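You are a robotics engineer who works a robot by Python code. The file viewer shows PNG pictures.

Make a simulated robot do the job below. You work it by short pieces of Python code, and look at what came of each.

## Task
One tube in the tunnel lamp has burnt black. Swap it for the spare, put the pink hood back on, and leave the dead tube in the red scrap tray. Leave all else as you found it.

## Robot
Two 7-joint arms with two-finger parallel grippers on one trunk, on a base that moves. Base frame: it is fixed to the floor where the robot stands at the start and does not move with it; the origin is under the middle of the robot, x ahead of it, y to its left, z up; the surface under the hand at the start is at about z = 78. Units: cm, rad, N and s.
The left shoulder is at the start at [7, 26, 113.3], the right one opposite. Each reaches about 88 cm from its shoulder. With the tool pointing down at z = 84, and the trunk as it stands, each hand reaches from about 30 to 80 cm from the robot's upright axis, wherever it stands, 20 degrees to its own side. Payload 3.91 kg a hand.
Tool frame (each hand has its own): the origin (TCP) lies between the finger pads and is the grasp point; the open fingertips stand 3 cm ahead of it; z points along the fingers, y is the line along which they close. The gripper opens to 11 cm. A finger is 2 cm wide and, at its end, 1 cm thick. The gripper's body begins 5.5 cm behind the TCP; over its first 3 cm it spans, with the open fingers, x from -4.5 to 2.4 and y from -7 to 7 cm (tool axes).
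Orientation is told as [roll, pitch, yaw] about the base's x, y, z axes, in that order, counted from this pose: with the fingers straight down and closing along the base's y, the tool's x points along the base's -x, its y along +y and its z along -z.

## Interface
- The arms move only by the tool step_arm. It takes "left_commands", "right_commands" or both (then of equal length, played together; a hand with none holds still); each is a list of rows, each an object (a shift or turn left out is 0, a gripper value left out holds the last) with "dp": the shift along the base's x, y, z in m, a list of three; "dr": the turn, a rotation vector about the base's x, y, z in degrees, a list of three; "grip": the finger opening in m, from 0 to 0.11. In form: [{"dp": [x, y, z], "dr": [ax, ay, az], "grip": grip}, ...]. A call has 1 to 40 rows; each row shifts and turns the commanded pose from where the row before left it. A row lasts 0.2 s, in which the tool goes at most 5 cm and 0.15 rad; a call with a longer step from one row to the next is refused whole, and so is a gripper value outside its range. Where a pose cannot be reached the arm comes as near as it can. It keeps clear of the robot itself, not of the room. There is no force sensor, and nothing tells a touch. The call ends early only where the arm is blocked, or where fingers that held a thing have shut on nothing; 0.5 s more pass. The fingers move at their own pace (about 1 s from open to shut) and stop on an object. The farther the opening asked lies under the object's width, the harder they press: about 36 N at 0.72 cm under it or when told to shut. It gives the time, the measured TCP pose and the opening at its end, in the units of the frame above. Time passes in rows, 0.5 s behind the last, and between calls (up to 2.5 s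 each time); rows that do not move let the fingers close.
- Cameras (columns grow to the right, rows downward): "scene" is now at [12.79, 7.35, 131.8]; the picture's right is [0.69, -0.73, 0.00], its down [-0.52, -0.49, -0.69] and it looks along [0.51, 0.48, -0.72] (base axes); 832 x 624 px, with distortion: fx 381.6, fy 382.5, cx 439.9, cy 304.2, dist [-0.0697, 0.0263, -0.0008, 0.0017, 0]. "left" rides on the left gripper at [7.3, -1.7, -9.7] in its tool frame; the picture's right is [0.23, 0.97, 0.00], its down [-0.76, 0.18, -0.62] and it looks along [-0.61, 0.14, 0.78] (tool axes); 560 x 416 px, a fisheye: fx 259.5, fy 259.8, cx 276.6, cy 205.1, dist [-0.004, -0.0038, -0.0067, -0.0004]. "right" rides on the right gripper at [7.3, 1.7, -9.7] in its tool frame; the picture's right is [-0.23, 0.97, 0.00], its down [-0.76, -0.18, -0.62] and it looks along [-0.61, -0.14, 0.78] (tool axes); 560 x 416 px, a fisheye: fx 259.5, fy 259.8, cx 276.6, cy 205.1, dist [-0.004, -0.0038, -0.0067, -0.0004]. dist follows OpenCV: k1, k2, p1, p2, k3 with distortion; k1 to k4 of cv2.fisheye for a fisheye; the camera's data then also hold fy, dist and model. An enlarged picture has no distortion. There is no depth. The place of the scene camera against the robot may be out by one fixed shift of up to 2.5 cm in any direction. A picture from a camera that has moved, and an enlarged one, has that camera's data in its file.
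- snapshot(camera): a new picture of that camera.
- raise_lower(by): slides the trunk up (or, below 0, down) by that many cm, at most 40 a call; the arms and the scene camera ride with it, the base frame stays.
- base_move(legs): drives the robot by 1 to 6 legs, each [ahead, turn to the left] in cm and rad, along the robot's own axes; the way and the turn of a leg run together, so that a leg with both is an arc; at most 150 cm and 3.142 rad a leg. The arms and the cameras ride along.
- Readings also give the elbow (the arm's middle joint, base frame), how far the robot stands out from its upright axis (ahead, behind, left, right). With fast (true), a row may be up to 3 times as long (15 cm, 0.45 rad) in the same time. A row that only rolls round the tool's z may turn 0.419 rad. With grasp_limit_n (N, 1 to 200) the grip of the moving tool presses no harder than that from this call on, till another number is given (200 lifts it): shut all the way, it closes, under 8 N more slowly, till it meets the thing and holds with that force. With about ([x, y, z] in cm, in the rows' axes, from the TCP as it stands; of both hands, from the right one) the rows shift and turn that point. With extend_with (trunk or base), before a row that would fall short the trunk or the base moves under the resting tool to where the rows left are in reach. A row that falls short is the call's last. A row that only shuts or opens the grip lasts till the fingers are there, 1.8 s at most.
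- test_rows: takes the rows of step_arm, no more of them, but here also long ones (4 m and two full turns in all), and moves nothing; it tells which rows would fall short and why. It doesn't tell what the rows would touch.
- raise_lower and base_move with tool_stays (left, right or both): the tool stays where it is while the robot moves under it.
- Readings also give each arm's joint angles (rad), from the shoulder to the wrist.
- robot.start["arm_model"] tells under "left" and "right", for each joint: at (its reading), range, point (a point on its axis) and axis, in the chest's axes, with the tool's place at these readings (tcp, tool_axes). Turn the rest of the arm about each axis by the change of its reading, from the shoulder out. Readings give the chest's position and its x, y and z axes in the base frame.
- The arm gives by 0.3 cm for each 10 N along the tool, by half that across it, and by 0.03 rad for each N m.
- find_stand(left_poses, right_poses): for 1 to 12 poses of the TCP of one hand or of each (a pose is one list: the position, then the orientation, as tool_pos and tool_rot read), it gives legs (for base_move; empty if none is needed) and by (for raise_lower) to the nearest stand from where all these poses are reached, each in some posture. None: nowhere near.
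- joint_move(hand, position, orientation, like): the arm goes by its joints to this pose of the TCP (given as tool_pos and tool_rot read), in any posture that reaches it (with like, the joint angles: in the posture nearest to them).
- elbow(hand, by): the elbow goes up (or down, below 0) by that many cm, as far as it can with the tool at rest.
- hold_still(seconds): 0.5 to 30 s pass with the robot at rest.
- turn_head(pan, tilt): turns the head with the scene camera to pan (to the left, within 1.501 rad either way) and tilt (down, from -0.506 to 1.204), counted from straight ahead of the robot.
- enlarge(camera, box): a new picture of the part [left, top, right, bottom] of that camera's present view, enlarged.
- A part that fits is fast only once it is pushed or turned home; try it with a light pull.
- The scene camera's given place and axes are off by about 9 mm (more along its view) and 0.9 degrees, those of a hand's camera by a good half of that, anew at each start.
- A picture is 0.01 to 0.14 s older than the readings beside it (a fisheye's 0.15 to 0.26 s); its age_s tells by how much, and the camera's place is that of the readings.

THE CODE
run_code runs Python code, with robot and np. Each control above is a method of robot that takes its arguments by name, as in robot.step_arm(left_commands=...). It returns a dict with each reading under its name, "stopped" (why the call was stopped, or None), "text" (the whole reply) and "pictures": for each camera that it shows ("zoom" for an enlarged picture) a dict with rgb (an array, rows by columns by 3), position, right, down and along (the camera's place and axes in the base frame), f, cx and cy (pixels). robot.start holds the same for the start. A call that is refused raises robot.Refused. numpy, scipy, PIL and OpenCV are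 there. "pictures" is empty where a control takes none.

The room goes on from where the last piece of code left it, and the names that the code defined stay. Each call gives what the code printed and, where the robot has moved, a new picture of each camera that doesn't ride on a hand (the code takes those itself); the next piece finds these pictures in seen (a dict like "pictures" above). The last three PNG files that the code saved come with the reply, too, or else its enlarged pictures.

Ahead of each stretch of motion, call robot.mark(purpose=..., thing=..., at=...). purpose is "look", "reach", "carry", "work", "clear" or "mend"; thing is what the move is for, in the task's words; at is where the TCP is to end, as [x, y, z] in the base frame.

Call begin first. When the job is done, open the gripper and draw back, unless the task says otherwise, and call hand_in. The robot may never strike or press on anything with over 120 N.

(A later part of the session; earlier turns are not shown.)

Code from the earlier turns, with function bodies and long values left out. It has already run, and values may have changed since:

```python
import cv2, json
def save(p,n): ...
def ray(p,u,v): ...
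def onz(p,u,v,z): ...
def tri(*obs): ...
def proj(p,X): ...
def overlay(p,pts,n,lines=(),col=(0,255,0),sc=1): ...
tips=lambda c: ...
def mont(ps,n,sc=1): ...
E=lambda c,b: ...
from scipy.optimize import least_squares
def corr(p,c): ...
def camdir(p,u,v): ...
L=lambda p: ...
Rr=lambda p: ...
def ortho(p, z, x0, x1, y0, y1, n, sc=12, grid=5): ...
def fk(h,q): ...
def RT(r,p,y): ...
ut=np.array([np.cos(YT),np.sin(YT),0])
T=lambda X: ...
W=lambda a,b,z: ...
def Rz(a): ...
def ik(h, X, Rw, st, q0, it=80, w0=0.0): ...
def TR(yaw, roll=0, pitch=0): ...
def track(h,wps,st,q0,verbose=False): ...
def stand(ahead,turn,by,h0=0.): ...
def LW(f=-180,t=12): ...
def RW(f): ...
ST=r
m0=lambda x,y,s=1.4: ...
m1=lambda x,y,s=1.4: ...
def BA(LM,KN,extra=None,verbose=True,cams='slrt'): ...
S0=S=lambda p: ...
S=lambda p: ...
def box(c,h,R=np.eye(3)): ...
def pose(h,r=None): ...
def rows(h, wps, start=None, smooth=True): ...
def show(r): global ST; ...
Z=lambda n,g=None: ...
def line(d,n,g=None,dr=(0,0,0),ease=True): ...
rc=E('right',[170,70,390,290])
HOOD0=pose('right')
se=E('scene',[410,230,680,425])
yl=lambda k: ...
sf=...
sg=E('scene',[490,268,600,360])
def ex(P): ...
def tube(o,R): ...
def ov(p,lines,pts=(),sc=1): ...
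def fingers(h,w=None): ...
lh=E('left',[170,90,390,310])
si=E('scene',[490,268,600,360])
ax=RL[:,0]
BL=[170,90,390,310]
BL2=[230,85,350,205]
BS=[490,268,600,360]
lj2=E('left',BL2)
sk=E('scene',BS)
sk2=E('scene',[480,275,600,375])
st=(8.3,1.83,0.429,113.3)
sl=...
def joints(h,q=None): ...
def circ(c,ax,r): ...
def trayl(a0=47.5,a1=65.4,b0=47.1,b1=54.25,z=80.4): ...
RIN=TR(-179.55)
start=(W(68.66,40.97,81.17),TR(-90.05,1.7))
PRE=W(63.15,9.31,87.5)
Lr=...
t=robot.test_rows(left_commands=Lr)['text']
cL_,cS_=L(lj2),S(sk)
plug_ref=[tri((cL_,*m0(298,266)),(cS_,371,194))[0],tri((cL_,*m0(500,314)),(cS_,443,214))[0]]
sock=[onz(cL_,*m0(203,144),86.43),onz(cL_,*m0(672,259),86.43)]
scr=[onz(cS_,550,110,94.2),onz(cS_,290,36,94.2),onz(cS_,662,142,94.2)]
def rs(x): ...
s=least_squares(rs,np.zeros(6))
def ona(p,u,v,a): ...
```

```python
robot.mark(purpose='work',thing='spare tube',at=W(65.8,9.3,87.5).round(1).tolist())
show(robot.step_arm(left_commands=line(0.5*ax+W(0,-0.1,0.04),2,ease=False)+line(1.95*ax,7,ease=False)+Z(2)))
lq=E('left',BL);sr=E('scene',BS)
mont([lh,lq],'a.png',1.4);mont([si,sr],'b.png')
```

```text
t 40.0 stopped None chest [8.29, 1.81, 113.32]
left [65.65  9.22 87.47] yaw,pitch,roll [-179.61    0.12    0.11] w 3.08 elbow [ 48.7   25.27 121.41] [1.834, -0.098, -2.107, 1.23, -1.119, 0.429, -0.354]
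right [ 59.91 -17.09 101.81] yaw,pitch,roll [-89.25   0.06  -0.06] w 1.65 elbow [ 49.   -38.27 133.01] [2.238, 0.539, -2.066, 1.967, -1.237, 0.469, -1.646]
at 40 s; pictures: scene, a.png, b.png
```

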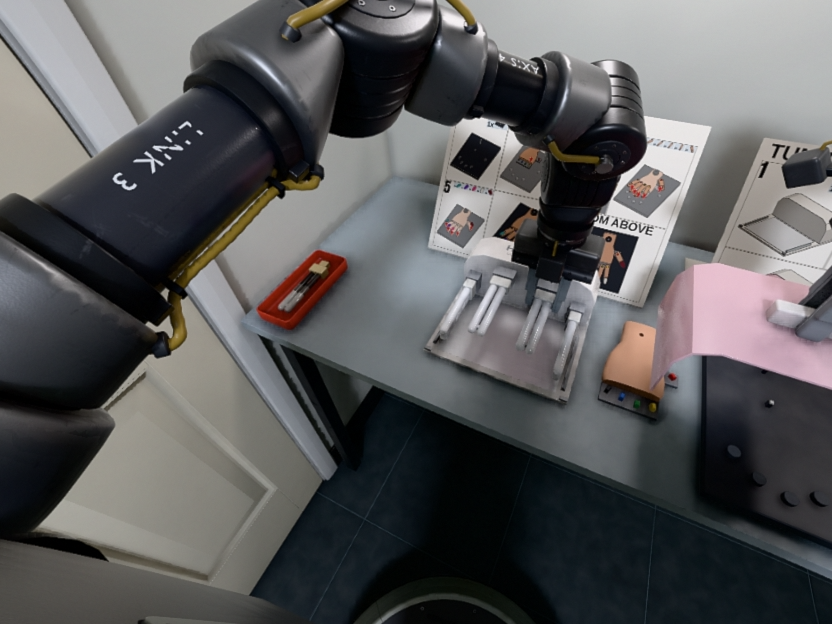

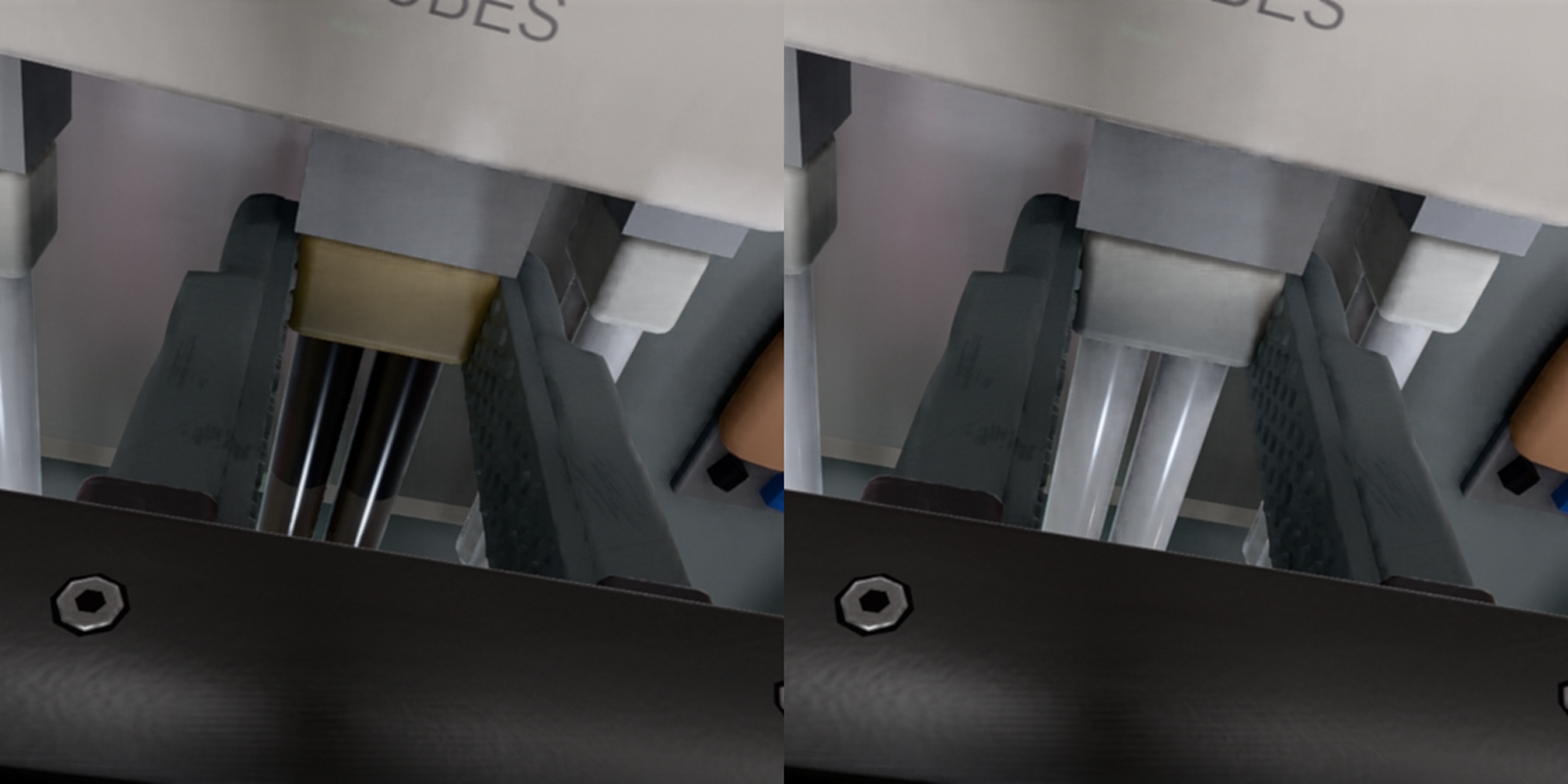

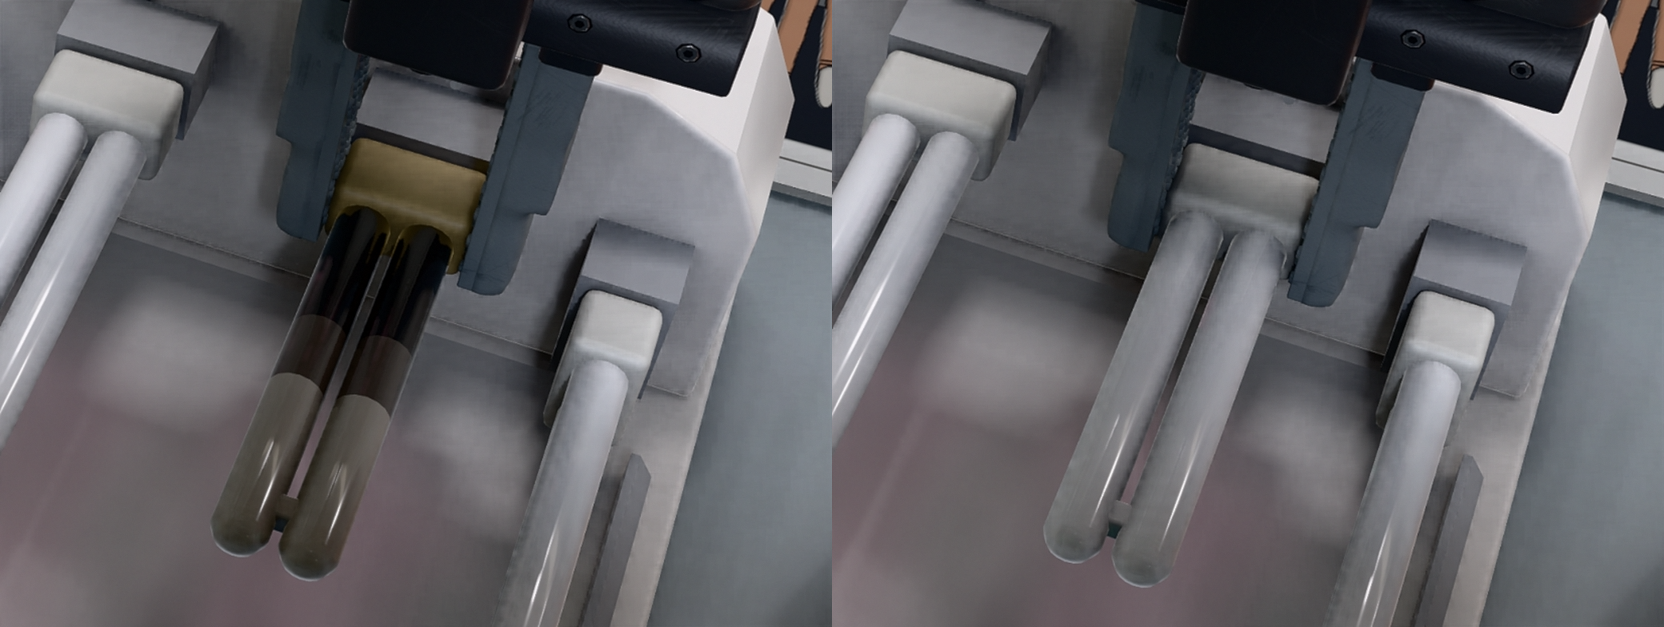

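```python
lq2=E('left',BL2)
show(robot.step_arm(left_commands=line(0.35*ax+[0,0,0.03],3,ease=False)+Z(1)))
lr_=E('left',BL);lr2=E('left',BL2);ss=E('scene',BS)
mont([lh,lr_],'a.png',1.4);mont([si,ss],'b.png');mont([lq2,lr2],'c.png',1.4)
```

```text
t 40.9 stopped None chest [8.15, 1.7, 113.38]
left [65.76  9.35 87.57] yaw,pitch,roll [-179.61    0.12    0.11] w 3.08 elbow [ 48.65  24.79 121.49] [1.833, -0.105, -2.112, 1.215, -1.119, 0.438, -0.363]
right [ 59.8  -17.04 101.9 ] yaw,pitch,roll [-89.19   0.06  -0.06] w 1.65 elbow [ 49.   -38.27 133.01] [2.238, 0.539, -2.066, 1.967, -1.237, 0.469, -1.646]
at 41 s; pictures: scene, a.png, b.png, c.png
```

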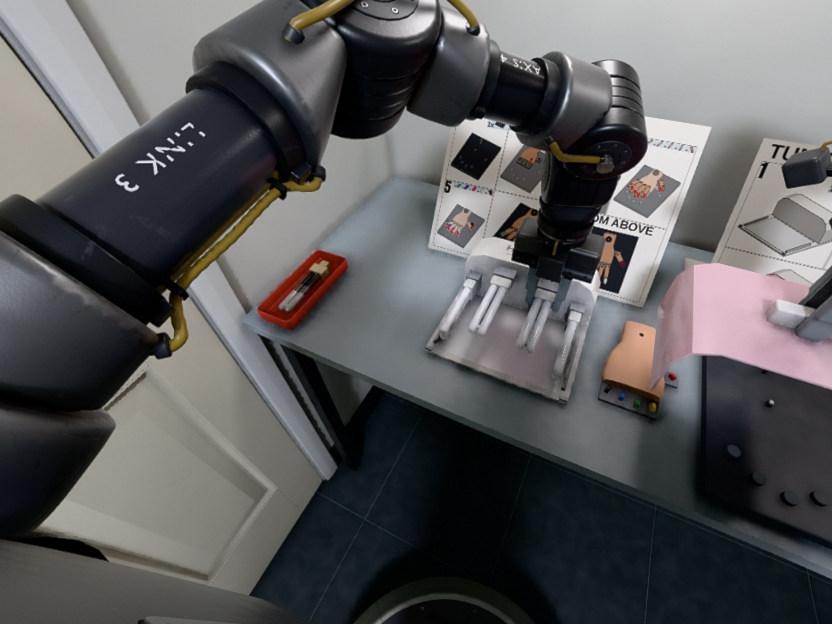

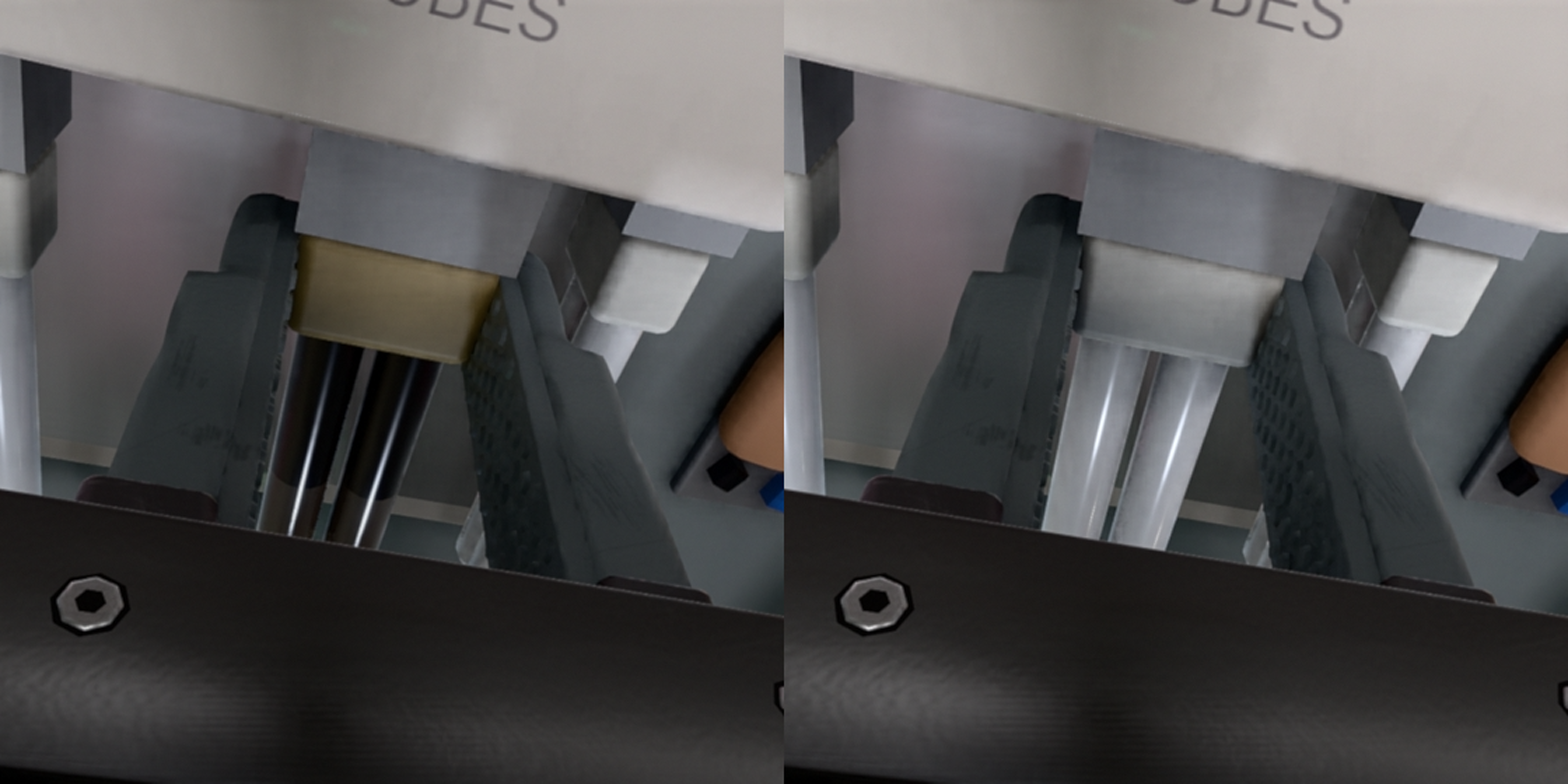

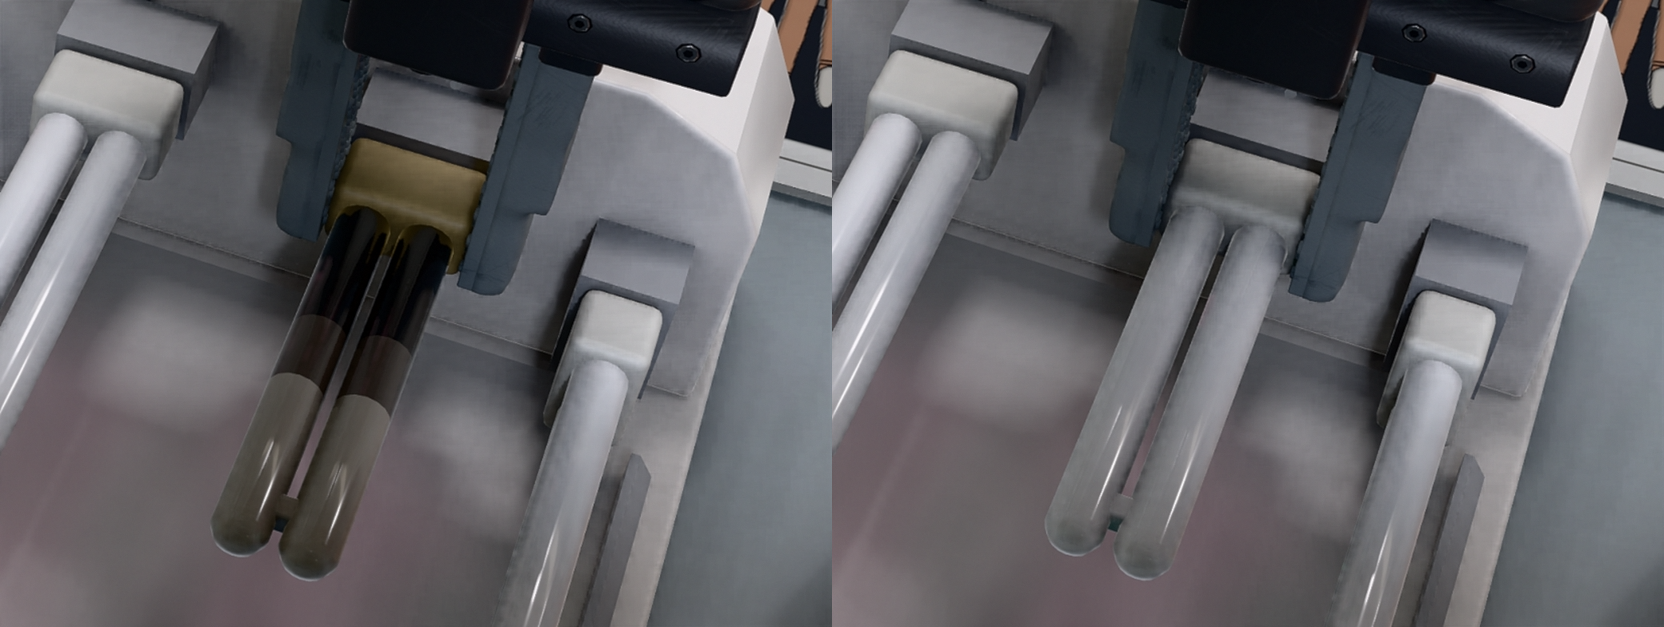

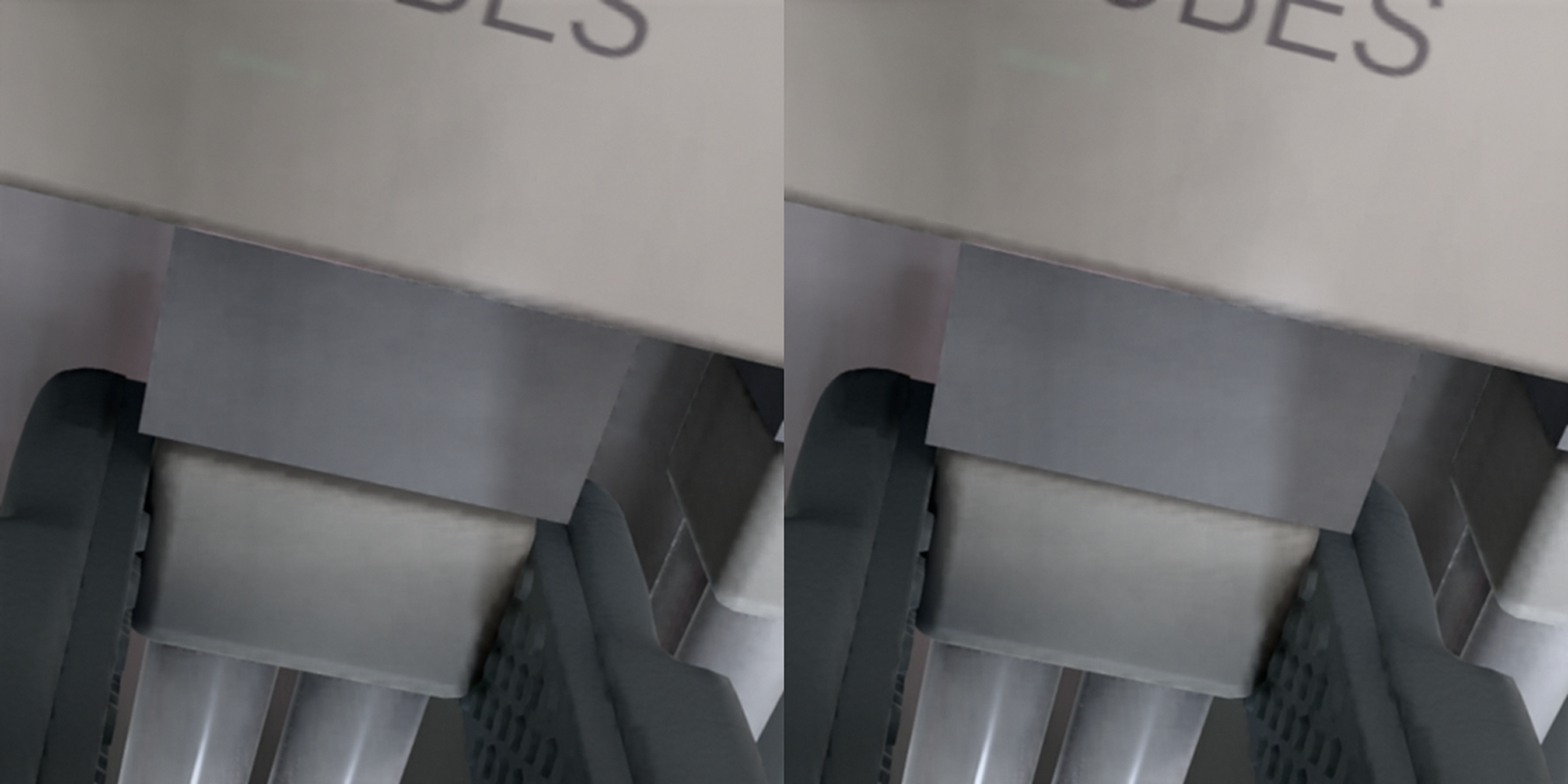

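```python
show(robot.step_arm(left_commands=line(0.15*ax,2,ease=False)+Z(1)))
ls2=E('left',BL2);st_=E('scene',BS)
def shift(p,q,b):
    g=lambda x:cv2.cvtColor(np.asarray(x['rgb']).astype('uint8'),cv2.COLOR_RGB2GRAY).astype('float32')
    A,B=g(p),g(q);x0,y0,x1,y1=b;m=min(45,x0,y0,A.shape[1]-x1,A.shape[0]-y1)
    r=cv2.matchTemplate(B[y0-m:y1+m,x0-m:x1+m],A[y0:y1,x0:x1],cv2.TM_CCOEFF_NORMED)
    r=cv2.resize(r,None,fx=8,fy=8,interpolation=cv2.INTER_CUBIC);j,i=np.unravel_index(r.argmax(),r.shape)
    return round((i+.5)/8-.5-m,2),round((j+.5)/8-.5-m,2),round(float(r.max()),2)
print('socket in hand cam',shift(lr2,ls2,(110,130,470,290)),'cap',shift(lr2,ls2,(110,430,330,510)))
print('scene tips',shift(ss,st_,(200,490,345,590)),'lamp',shift(ss,st_,(560,205,710,400)))
print('vs dead: lamp',shift(si,st_,(560,205,710,400)))
mont([lr2,ls2],'c.png',1.4)
```

```text
t 41.6 stopped None chest [8.13, 1.67, 113.38]
left [65.8   9.34 87.59] yaw,pitch,roll [-179.72    0.29    0.11] w 3.08 elbow [ 49.04  24.89 121.14] [1.833, -0.106, -2.114, 1.208, -1.121, 0.443, -0.367]
right [ 59.77 -17.06 101.91] yaw,pitch,roll [-89.25  -0.06  -0.06] w 1.65 elbow [ 49.   -38.27 133.01] [2.238, 0.539, -2.066, 1.967, -1.237, 0.469, -1.646]
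socket in hand cam (np.float64(0.31), np.float64(0.31), 1.0) cap (np.float64(-0.06), np.float64(0.06), 1.0)
scene tips (np.float64(0.69), np.float64(-2.69), 0.98) lamp (np.float64(-0.06), np.float64(-1.69), 1.0)
vs dead: lamp (np.float64(1.44), np.float64(-1.31), 1.0)
at 42 s; pictures: scene, c.png
```

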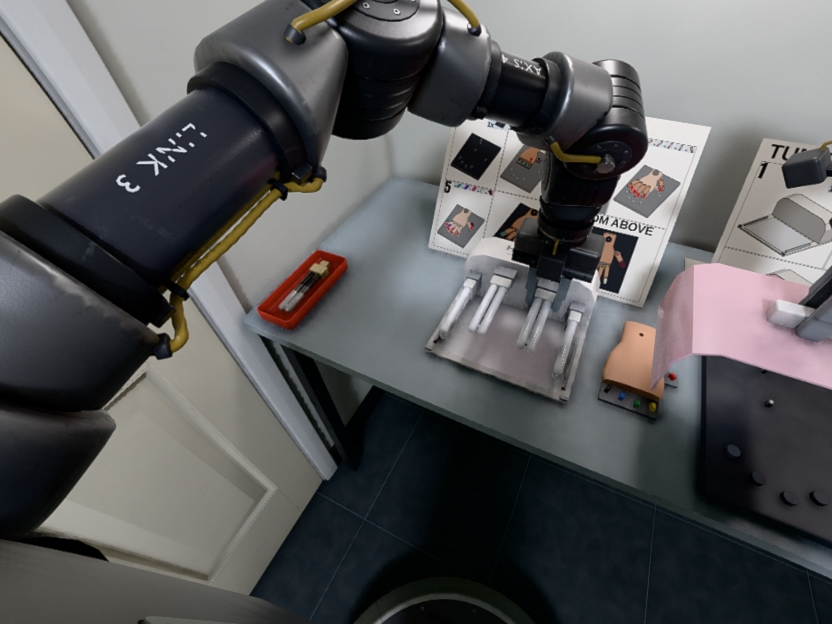

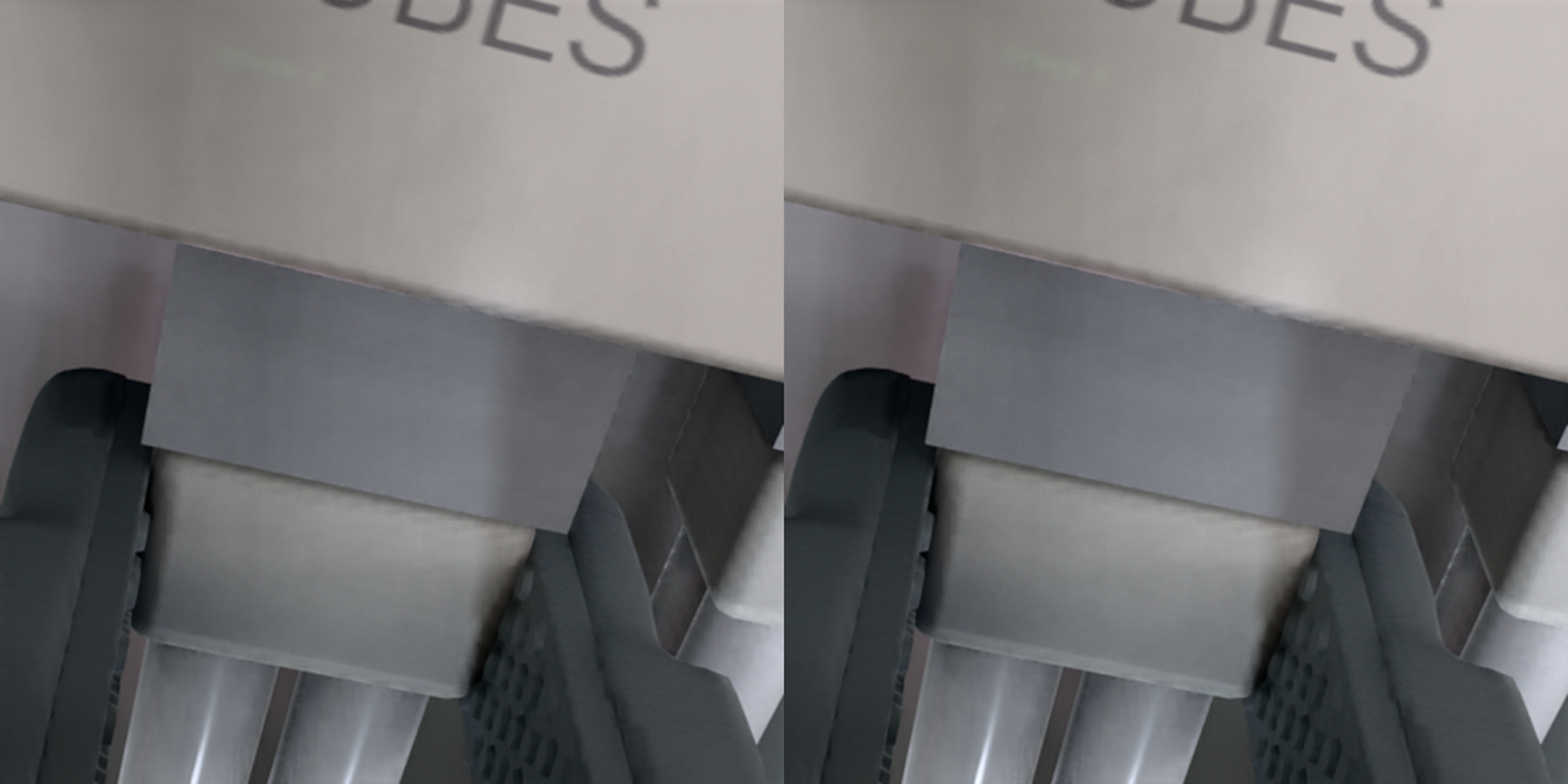

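```python
robot.mark(purpose='work',thing='spare tube',at=W(65.3,9.3,87.5).round(1).tolist())
show(robot.step_arm(left_commands=Z(3,0)[:1]+Z(1)+line(-0.85*ax,5,ease=False)+Z(1),grasp_limit_n=2))
lt2=E('left',BL2);su=E('scene',BS)
print('scene tips',shift(st_,su,(200,490,345,590)),'lamp',shift(st_,su,(560,205,710,400)))
mont([ls2,lt2],'c.png',1.4);mont([si,su],'b.png')
```

```text
t 43.3 stopped None chest [8.34, 1.89, 113.38]
left [65.54  9.3  87.49] yaw,pitch,roll [-179.44   -0.57    0.06] w 3.19 elbow [ 48.44  25.31 121.21] [1.836, -0.089, -2.096, 1.257, -1.117, 0.403, -0.335]
right [ 59.98 -16.92 101.68] yaw,pitch,roll [-89.25   0.17  -0.06] w 1.65 elbow [ 49.   -38.27 133.01] [2.238, 0.539, -2.066, 1.967, -1.237, 0.469, -1.646]
scene tips (np.float64(-1.94), np.float64(5.81), 0.96) lamp (np.float64(-0.44), np.float64(2.19), 1.0)
at 43 s; pictures: scene, c.png, b.png
```

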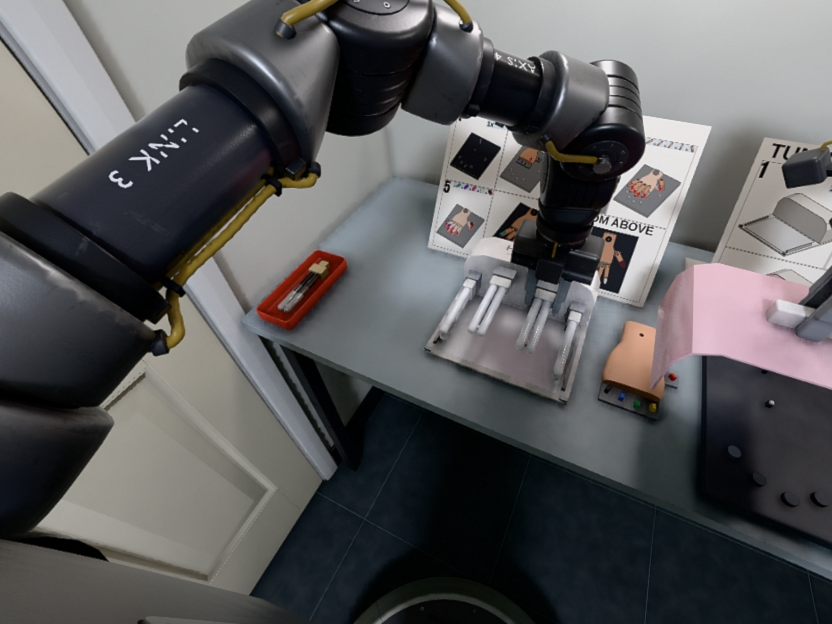

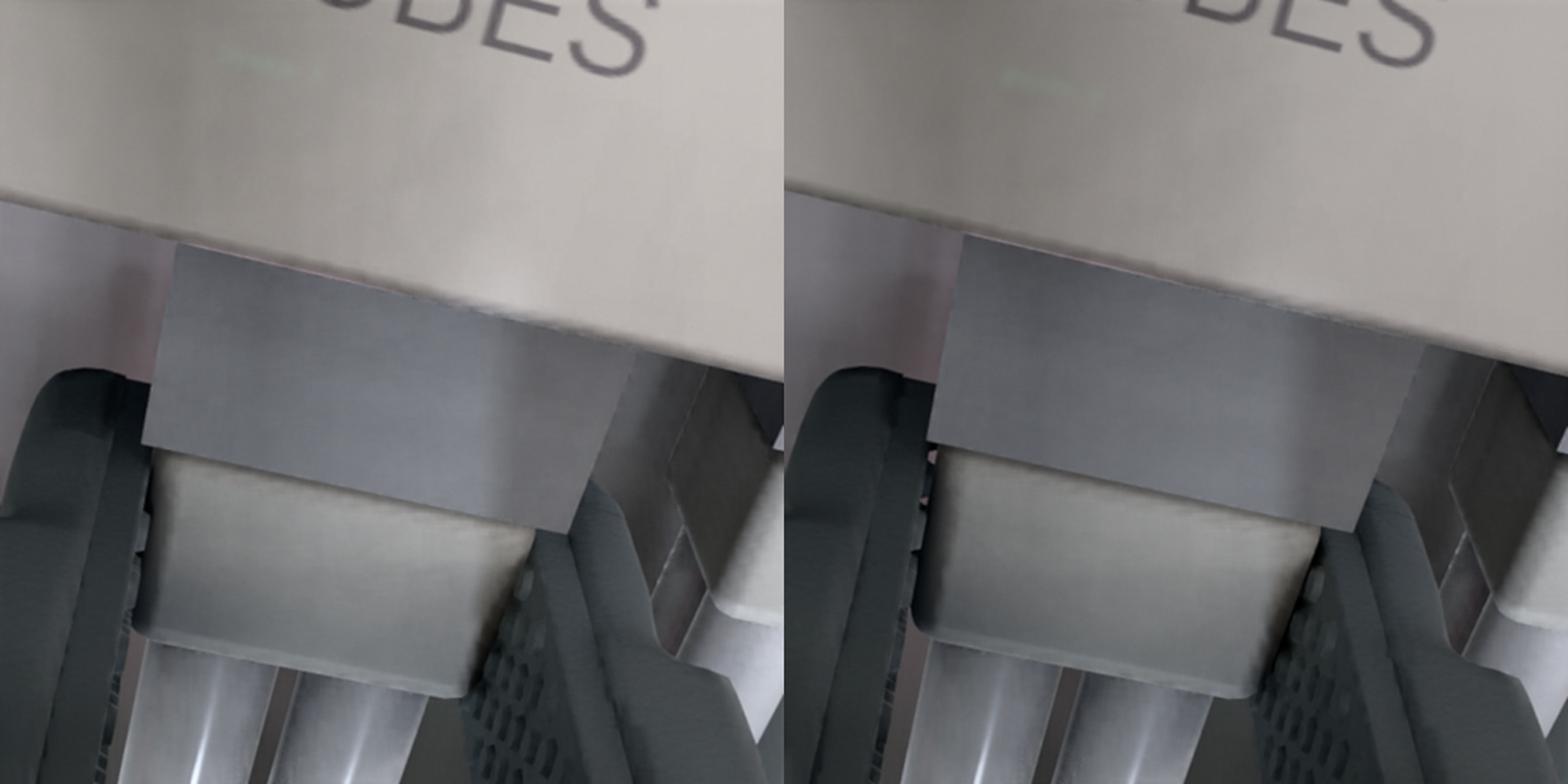

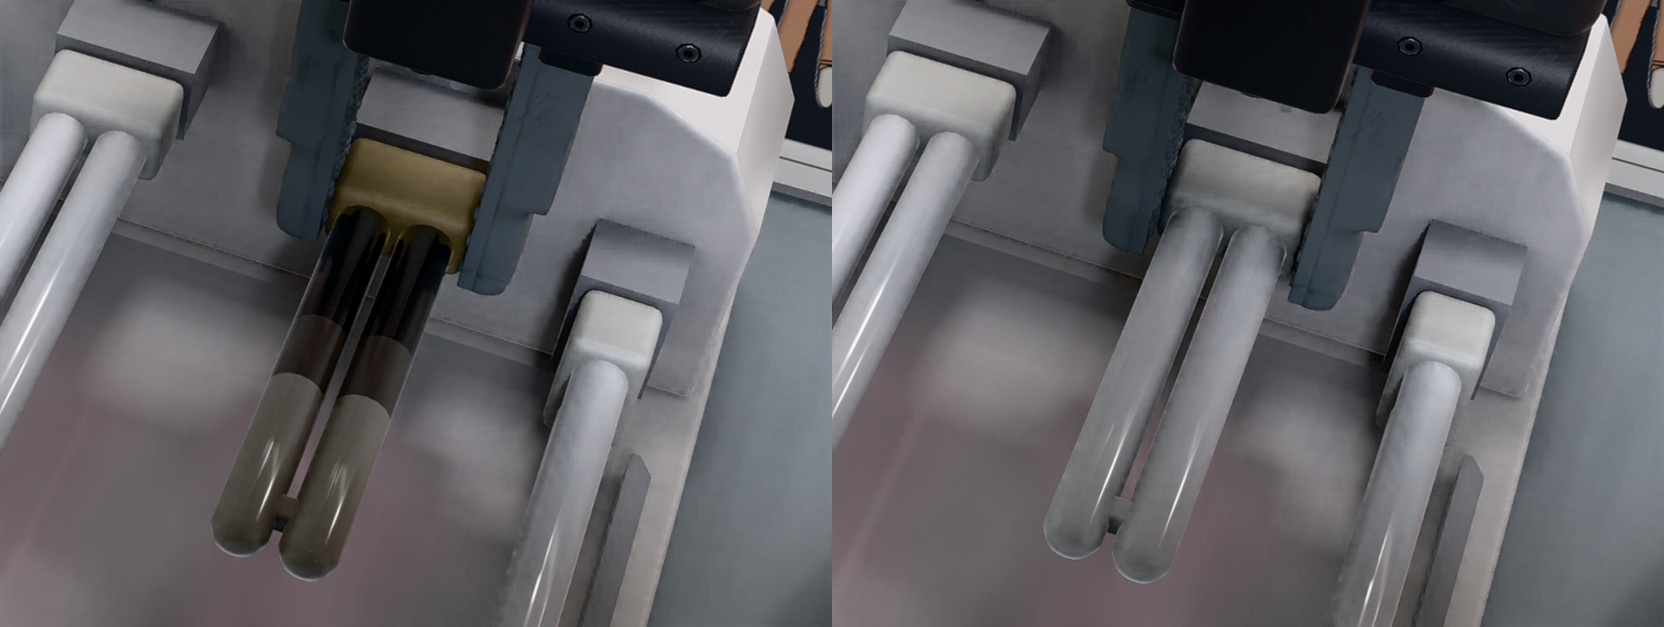

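```python
LP=W(60,36,98)
robot.mark(purpose='clear',thing='spare tube',at=LP.round(1).tolist())
show(robot.step_arm(left_commands=[{'grip':0.05}]+line(W(-0.6,0,7.5),4),grasp_limit_n=200))
sv=E('scene',BS);sv2=E('scene',[415,225,625,405])
print('lamp',shift(sg,sv,(560,205,710,400)))
mont([sg,sv],'b.png');mont([sf,sv2],'c.png')
```

```text
t 45.2 stopped None chest [8.41, 1.77, 113.31]
left [64.87  9.21 94.99] yaw,pitch,roll [-179.38   -0.17   -0.17] w 4.98 elbow [ 47.09  26.02 126.78] [1.967, -0.068, -2.032, 1.292, -1.203, 0.508, -0.342]
right [ 59.98 -16.91 101.79] yaw,pitch,roll [-89.25   0.06  -0.06] w 1.65 elbow [ 49.   -38.27 133.01] [2.238, 0.539, -2.066, 1.967, -1.237, 0.469, -1.646]
lamp (np.float64(1.56), np.float64(-2.06), 1.0)
at 45 s; pictures: scene, b.png, c.png
```

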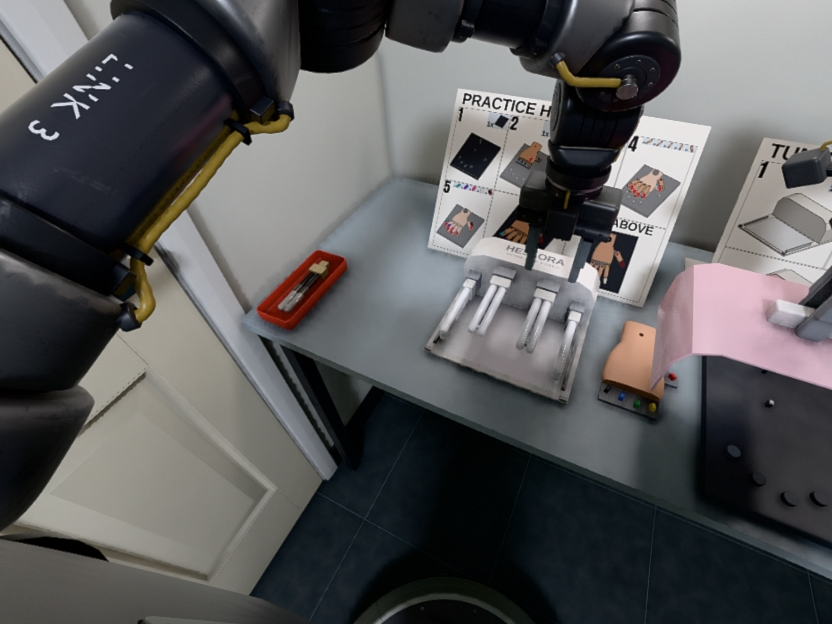

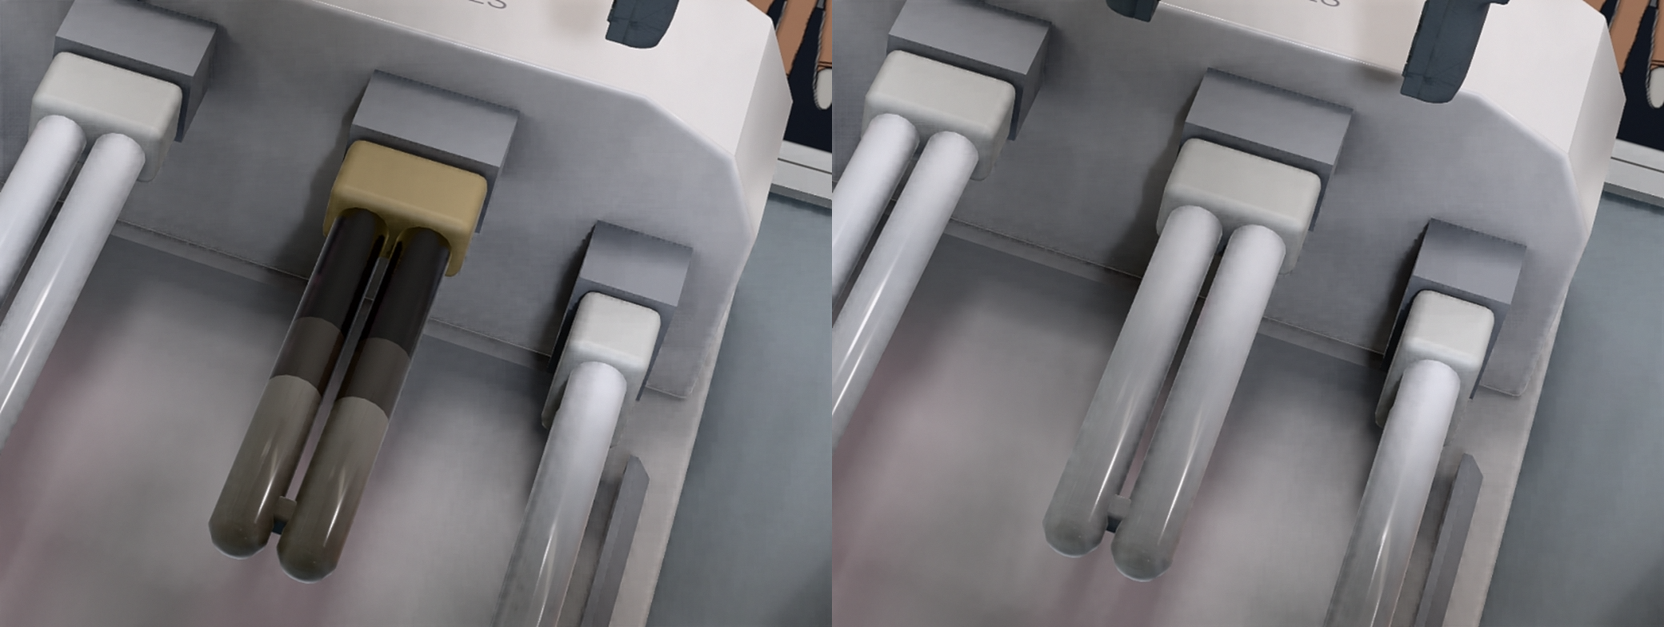

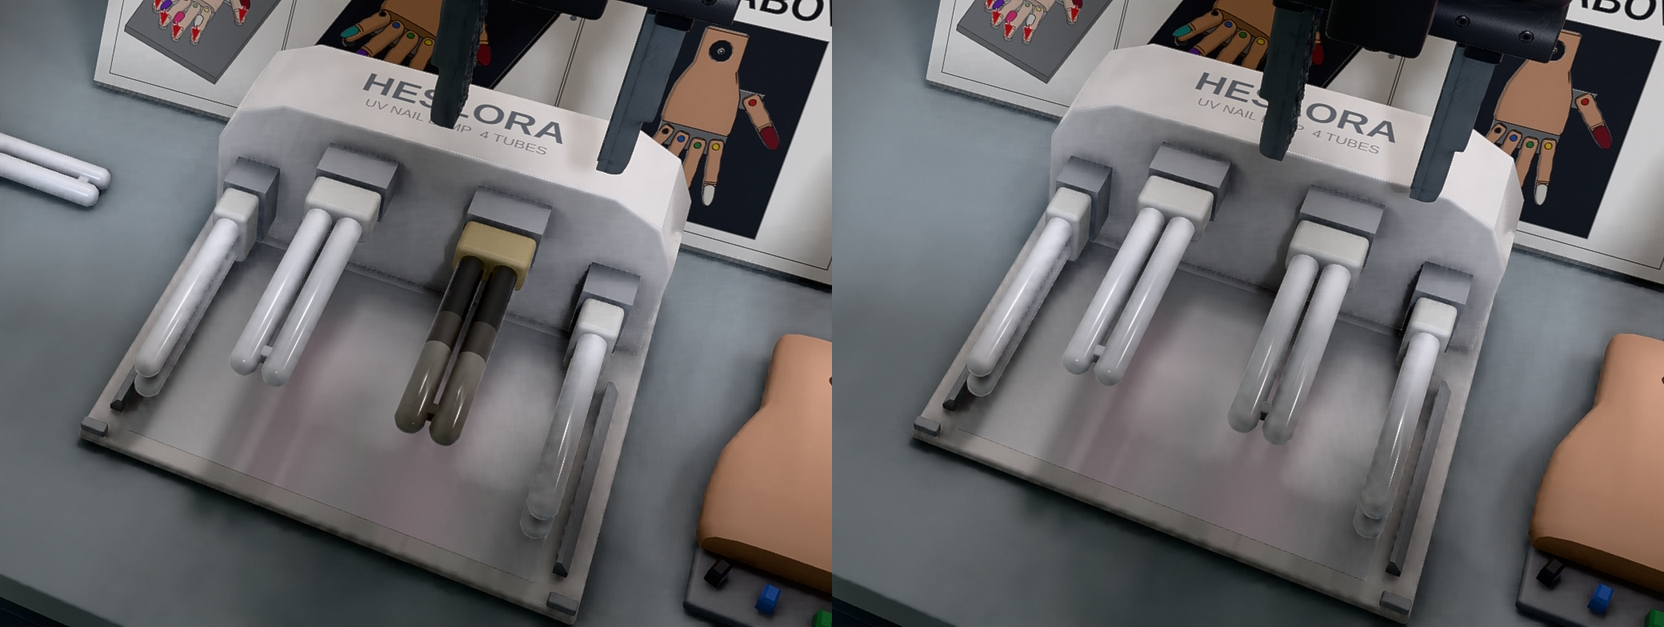

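```python
rd=E('right',[170,70,390,290]);print('hood in hand',shift(rc,rd,(200,125,320,225)))
LP=W(62,34,98);Rc=pose('left')[1];HR=pose('right')[1]
track('left',[(LP,Rc)],st,ST['left_joint angles'],True)
Lr=rows('left',[(1,W(64.7,10.5,95.6),Rc,None),(7,W(62.1,33,98),Rc,None),(1,LP,Rc,None),(15,LP,Rc,None)])
startR=(W(59.93,-17.02,101.8),HR)
Rw=rows('right',[(2,W(60,-15,101.8),HR,None),(9,W(61,10.5,101.8),HR,None),(3,W(61.2,12.84,101),HR,None),(6,W(61.55,12.84,94.4),HR,None),(2,W(61.62,12.84,93.9),HR,None),(2,W(61.62,12.84,93.9),HR,None)],start=startR)
t=robot.test_rows(left_commands=Lr,right_commands=Rw)['text'];print(t)
if t.startswith('every'):
    robot.mark(purpose='carry',thing='pink hood',at=HOOD0[0].round(1).tolist())
    show(robot.step_arm(left_commands=Lr,right_commands=Rw))
    sx=E('scene',[410,230,680,425]);mont([se,sx],'b.png')
    print('handle',shift(se,sx,(250,110,420,215)),'hood L',shift(se,sx,(45,215,130,275)),'hood R',shift(se,sx,(445,335,530,425)),'lamp',shift(se,sx,(430,510,500,555)))
    lu=robot.snapshot(camera='left')['pictures']['left'];ru=robot.snapshot(camera='right')['pictures']['right'];mont([lu,ru],'a.png',1.4)
```

```text
hood in hand (np.float64(-0.19), np.float64(0.44), 0.94)
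left [62. 34. 98.] [ 2.1   0.45 -2.17  1.55 -1.22  0.47 -0.67] err 0.000 elbow [ 40.49  44.83 129.41] bmax 44.8
every row is in reach
t 50.1 stopped None chest [8.27, 1.8, 113.36]
left [61.7  34.1  98.04] yaw,pitch,roll [-179.38   -0.12   -0.17] w 4.98 elbow [ 40.65  45.34 129.55] [2.096, 0.463, -2.164, 1.564, -1.23, 0.466, -0.663]
right [61.53 12.99 93.73] yaw,pitch,roll [-89.25   0.06  -0.06] w 1.65 elbow [ 51.1   -8.72 126.28] [1.967, -0.244, -2.065, 1.215, -1.136, 0.562, -1.522]
handle (np.float64(-3.94), np.float64(4.94), 1.0) hood L (np.float64(-2.31), np.float64(5.06), 0.99) hood R (np.float64(-2.44), np.float64(5.69), 0.99) lamp (np.float64(-0.19), np.float64(1.06), 0.99)
at 50 s; pictures: scene, b.png, a.png
```

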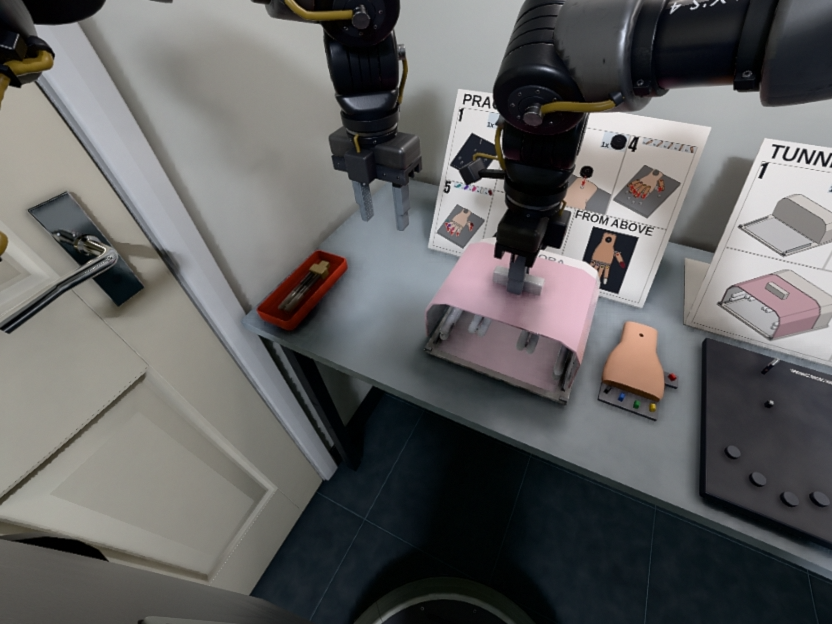

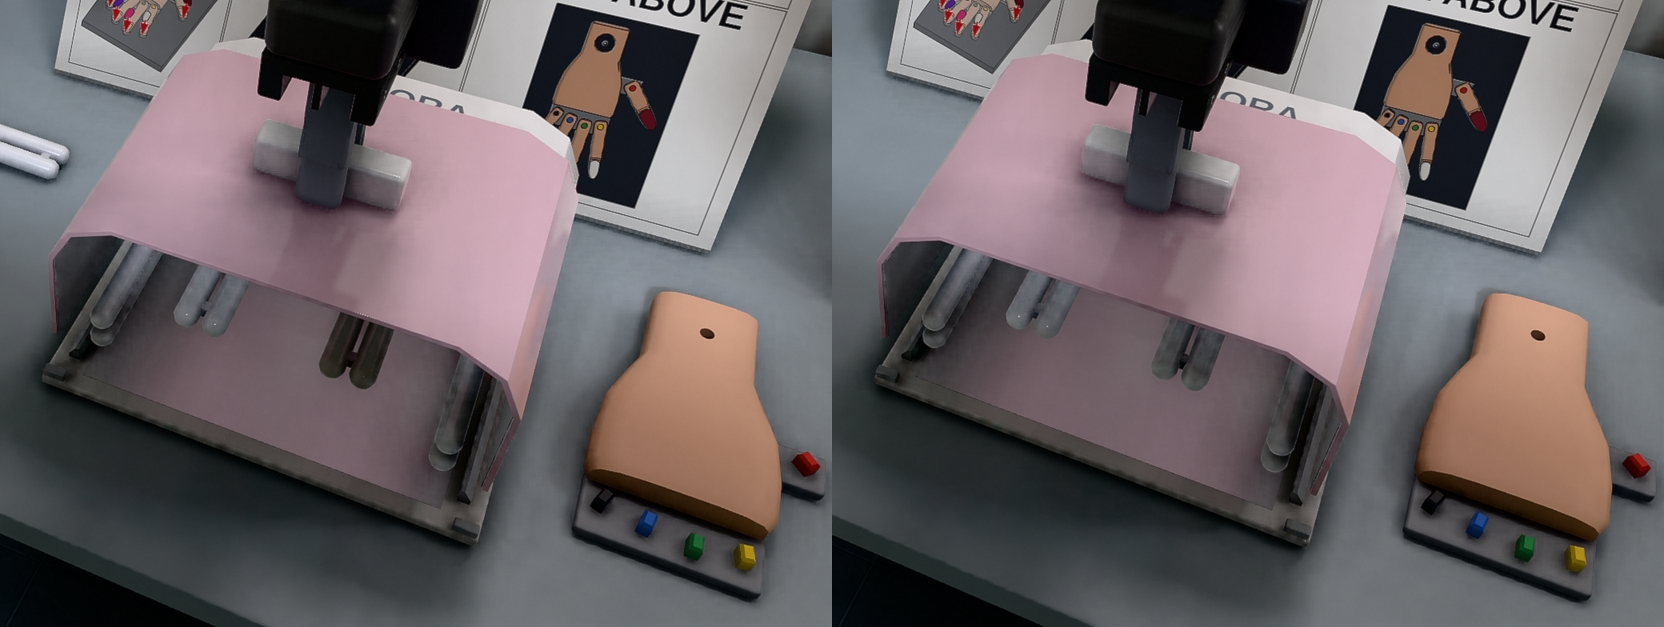

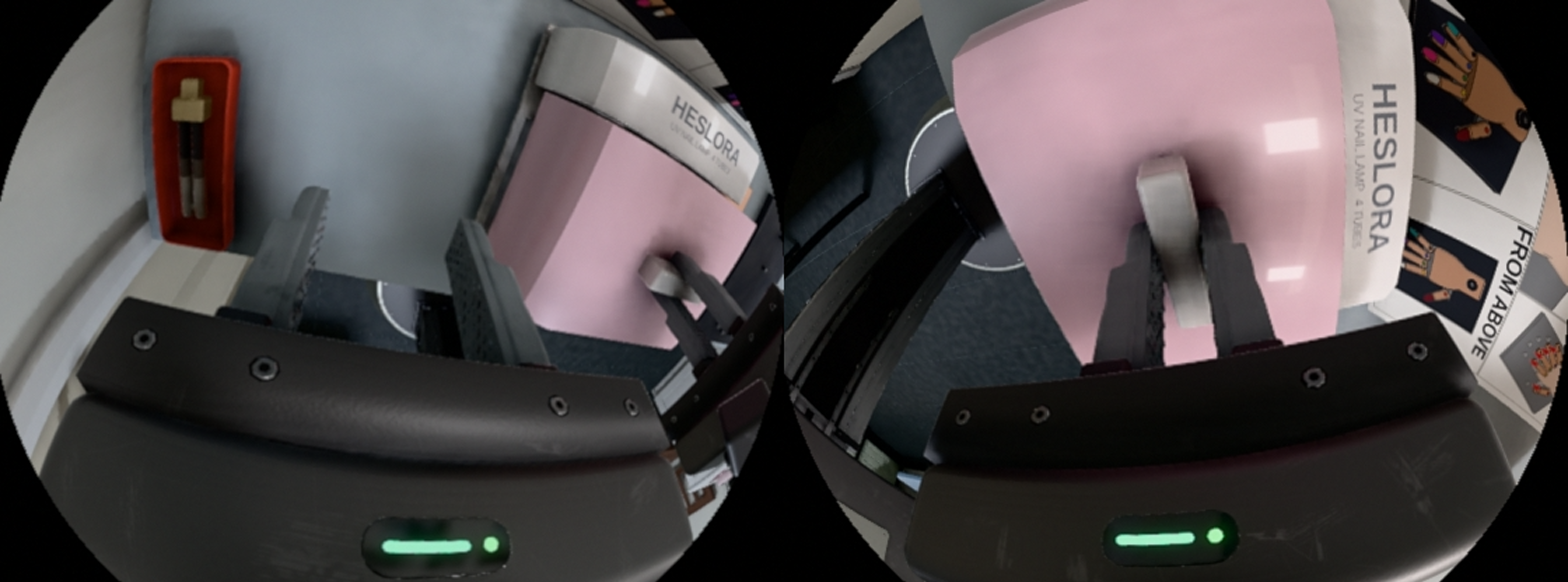

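```python
lv=E('left',[360,30,450,110]);sy=E('scene',[535,350,605,410]);sz=E('scene',[405,305,475,365])
mont([lv],'a.png',1.6);mont([sz,sy],'b.png');print(T(L(lv)['position']))
```

```text
[ 68.31  35.97 107.72]
at 50 s; pictures: a.png, b.png
```

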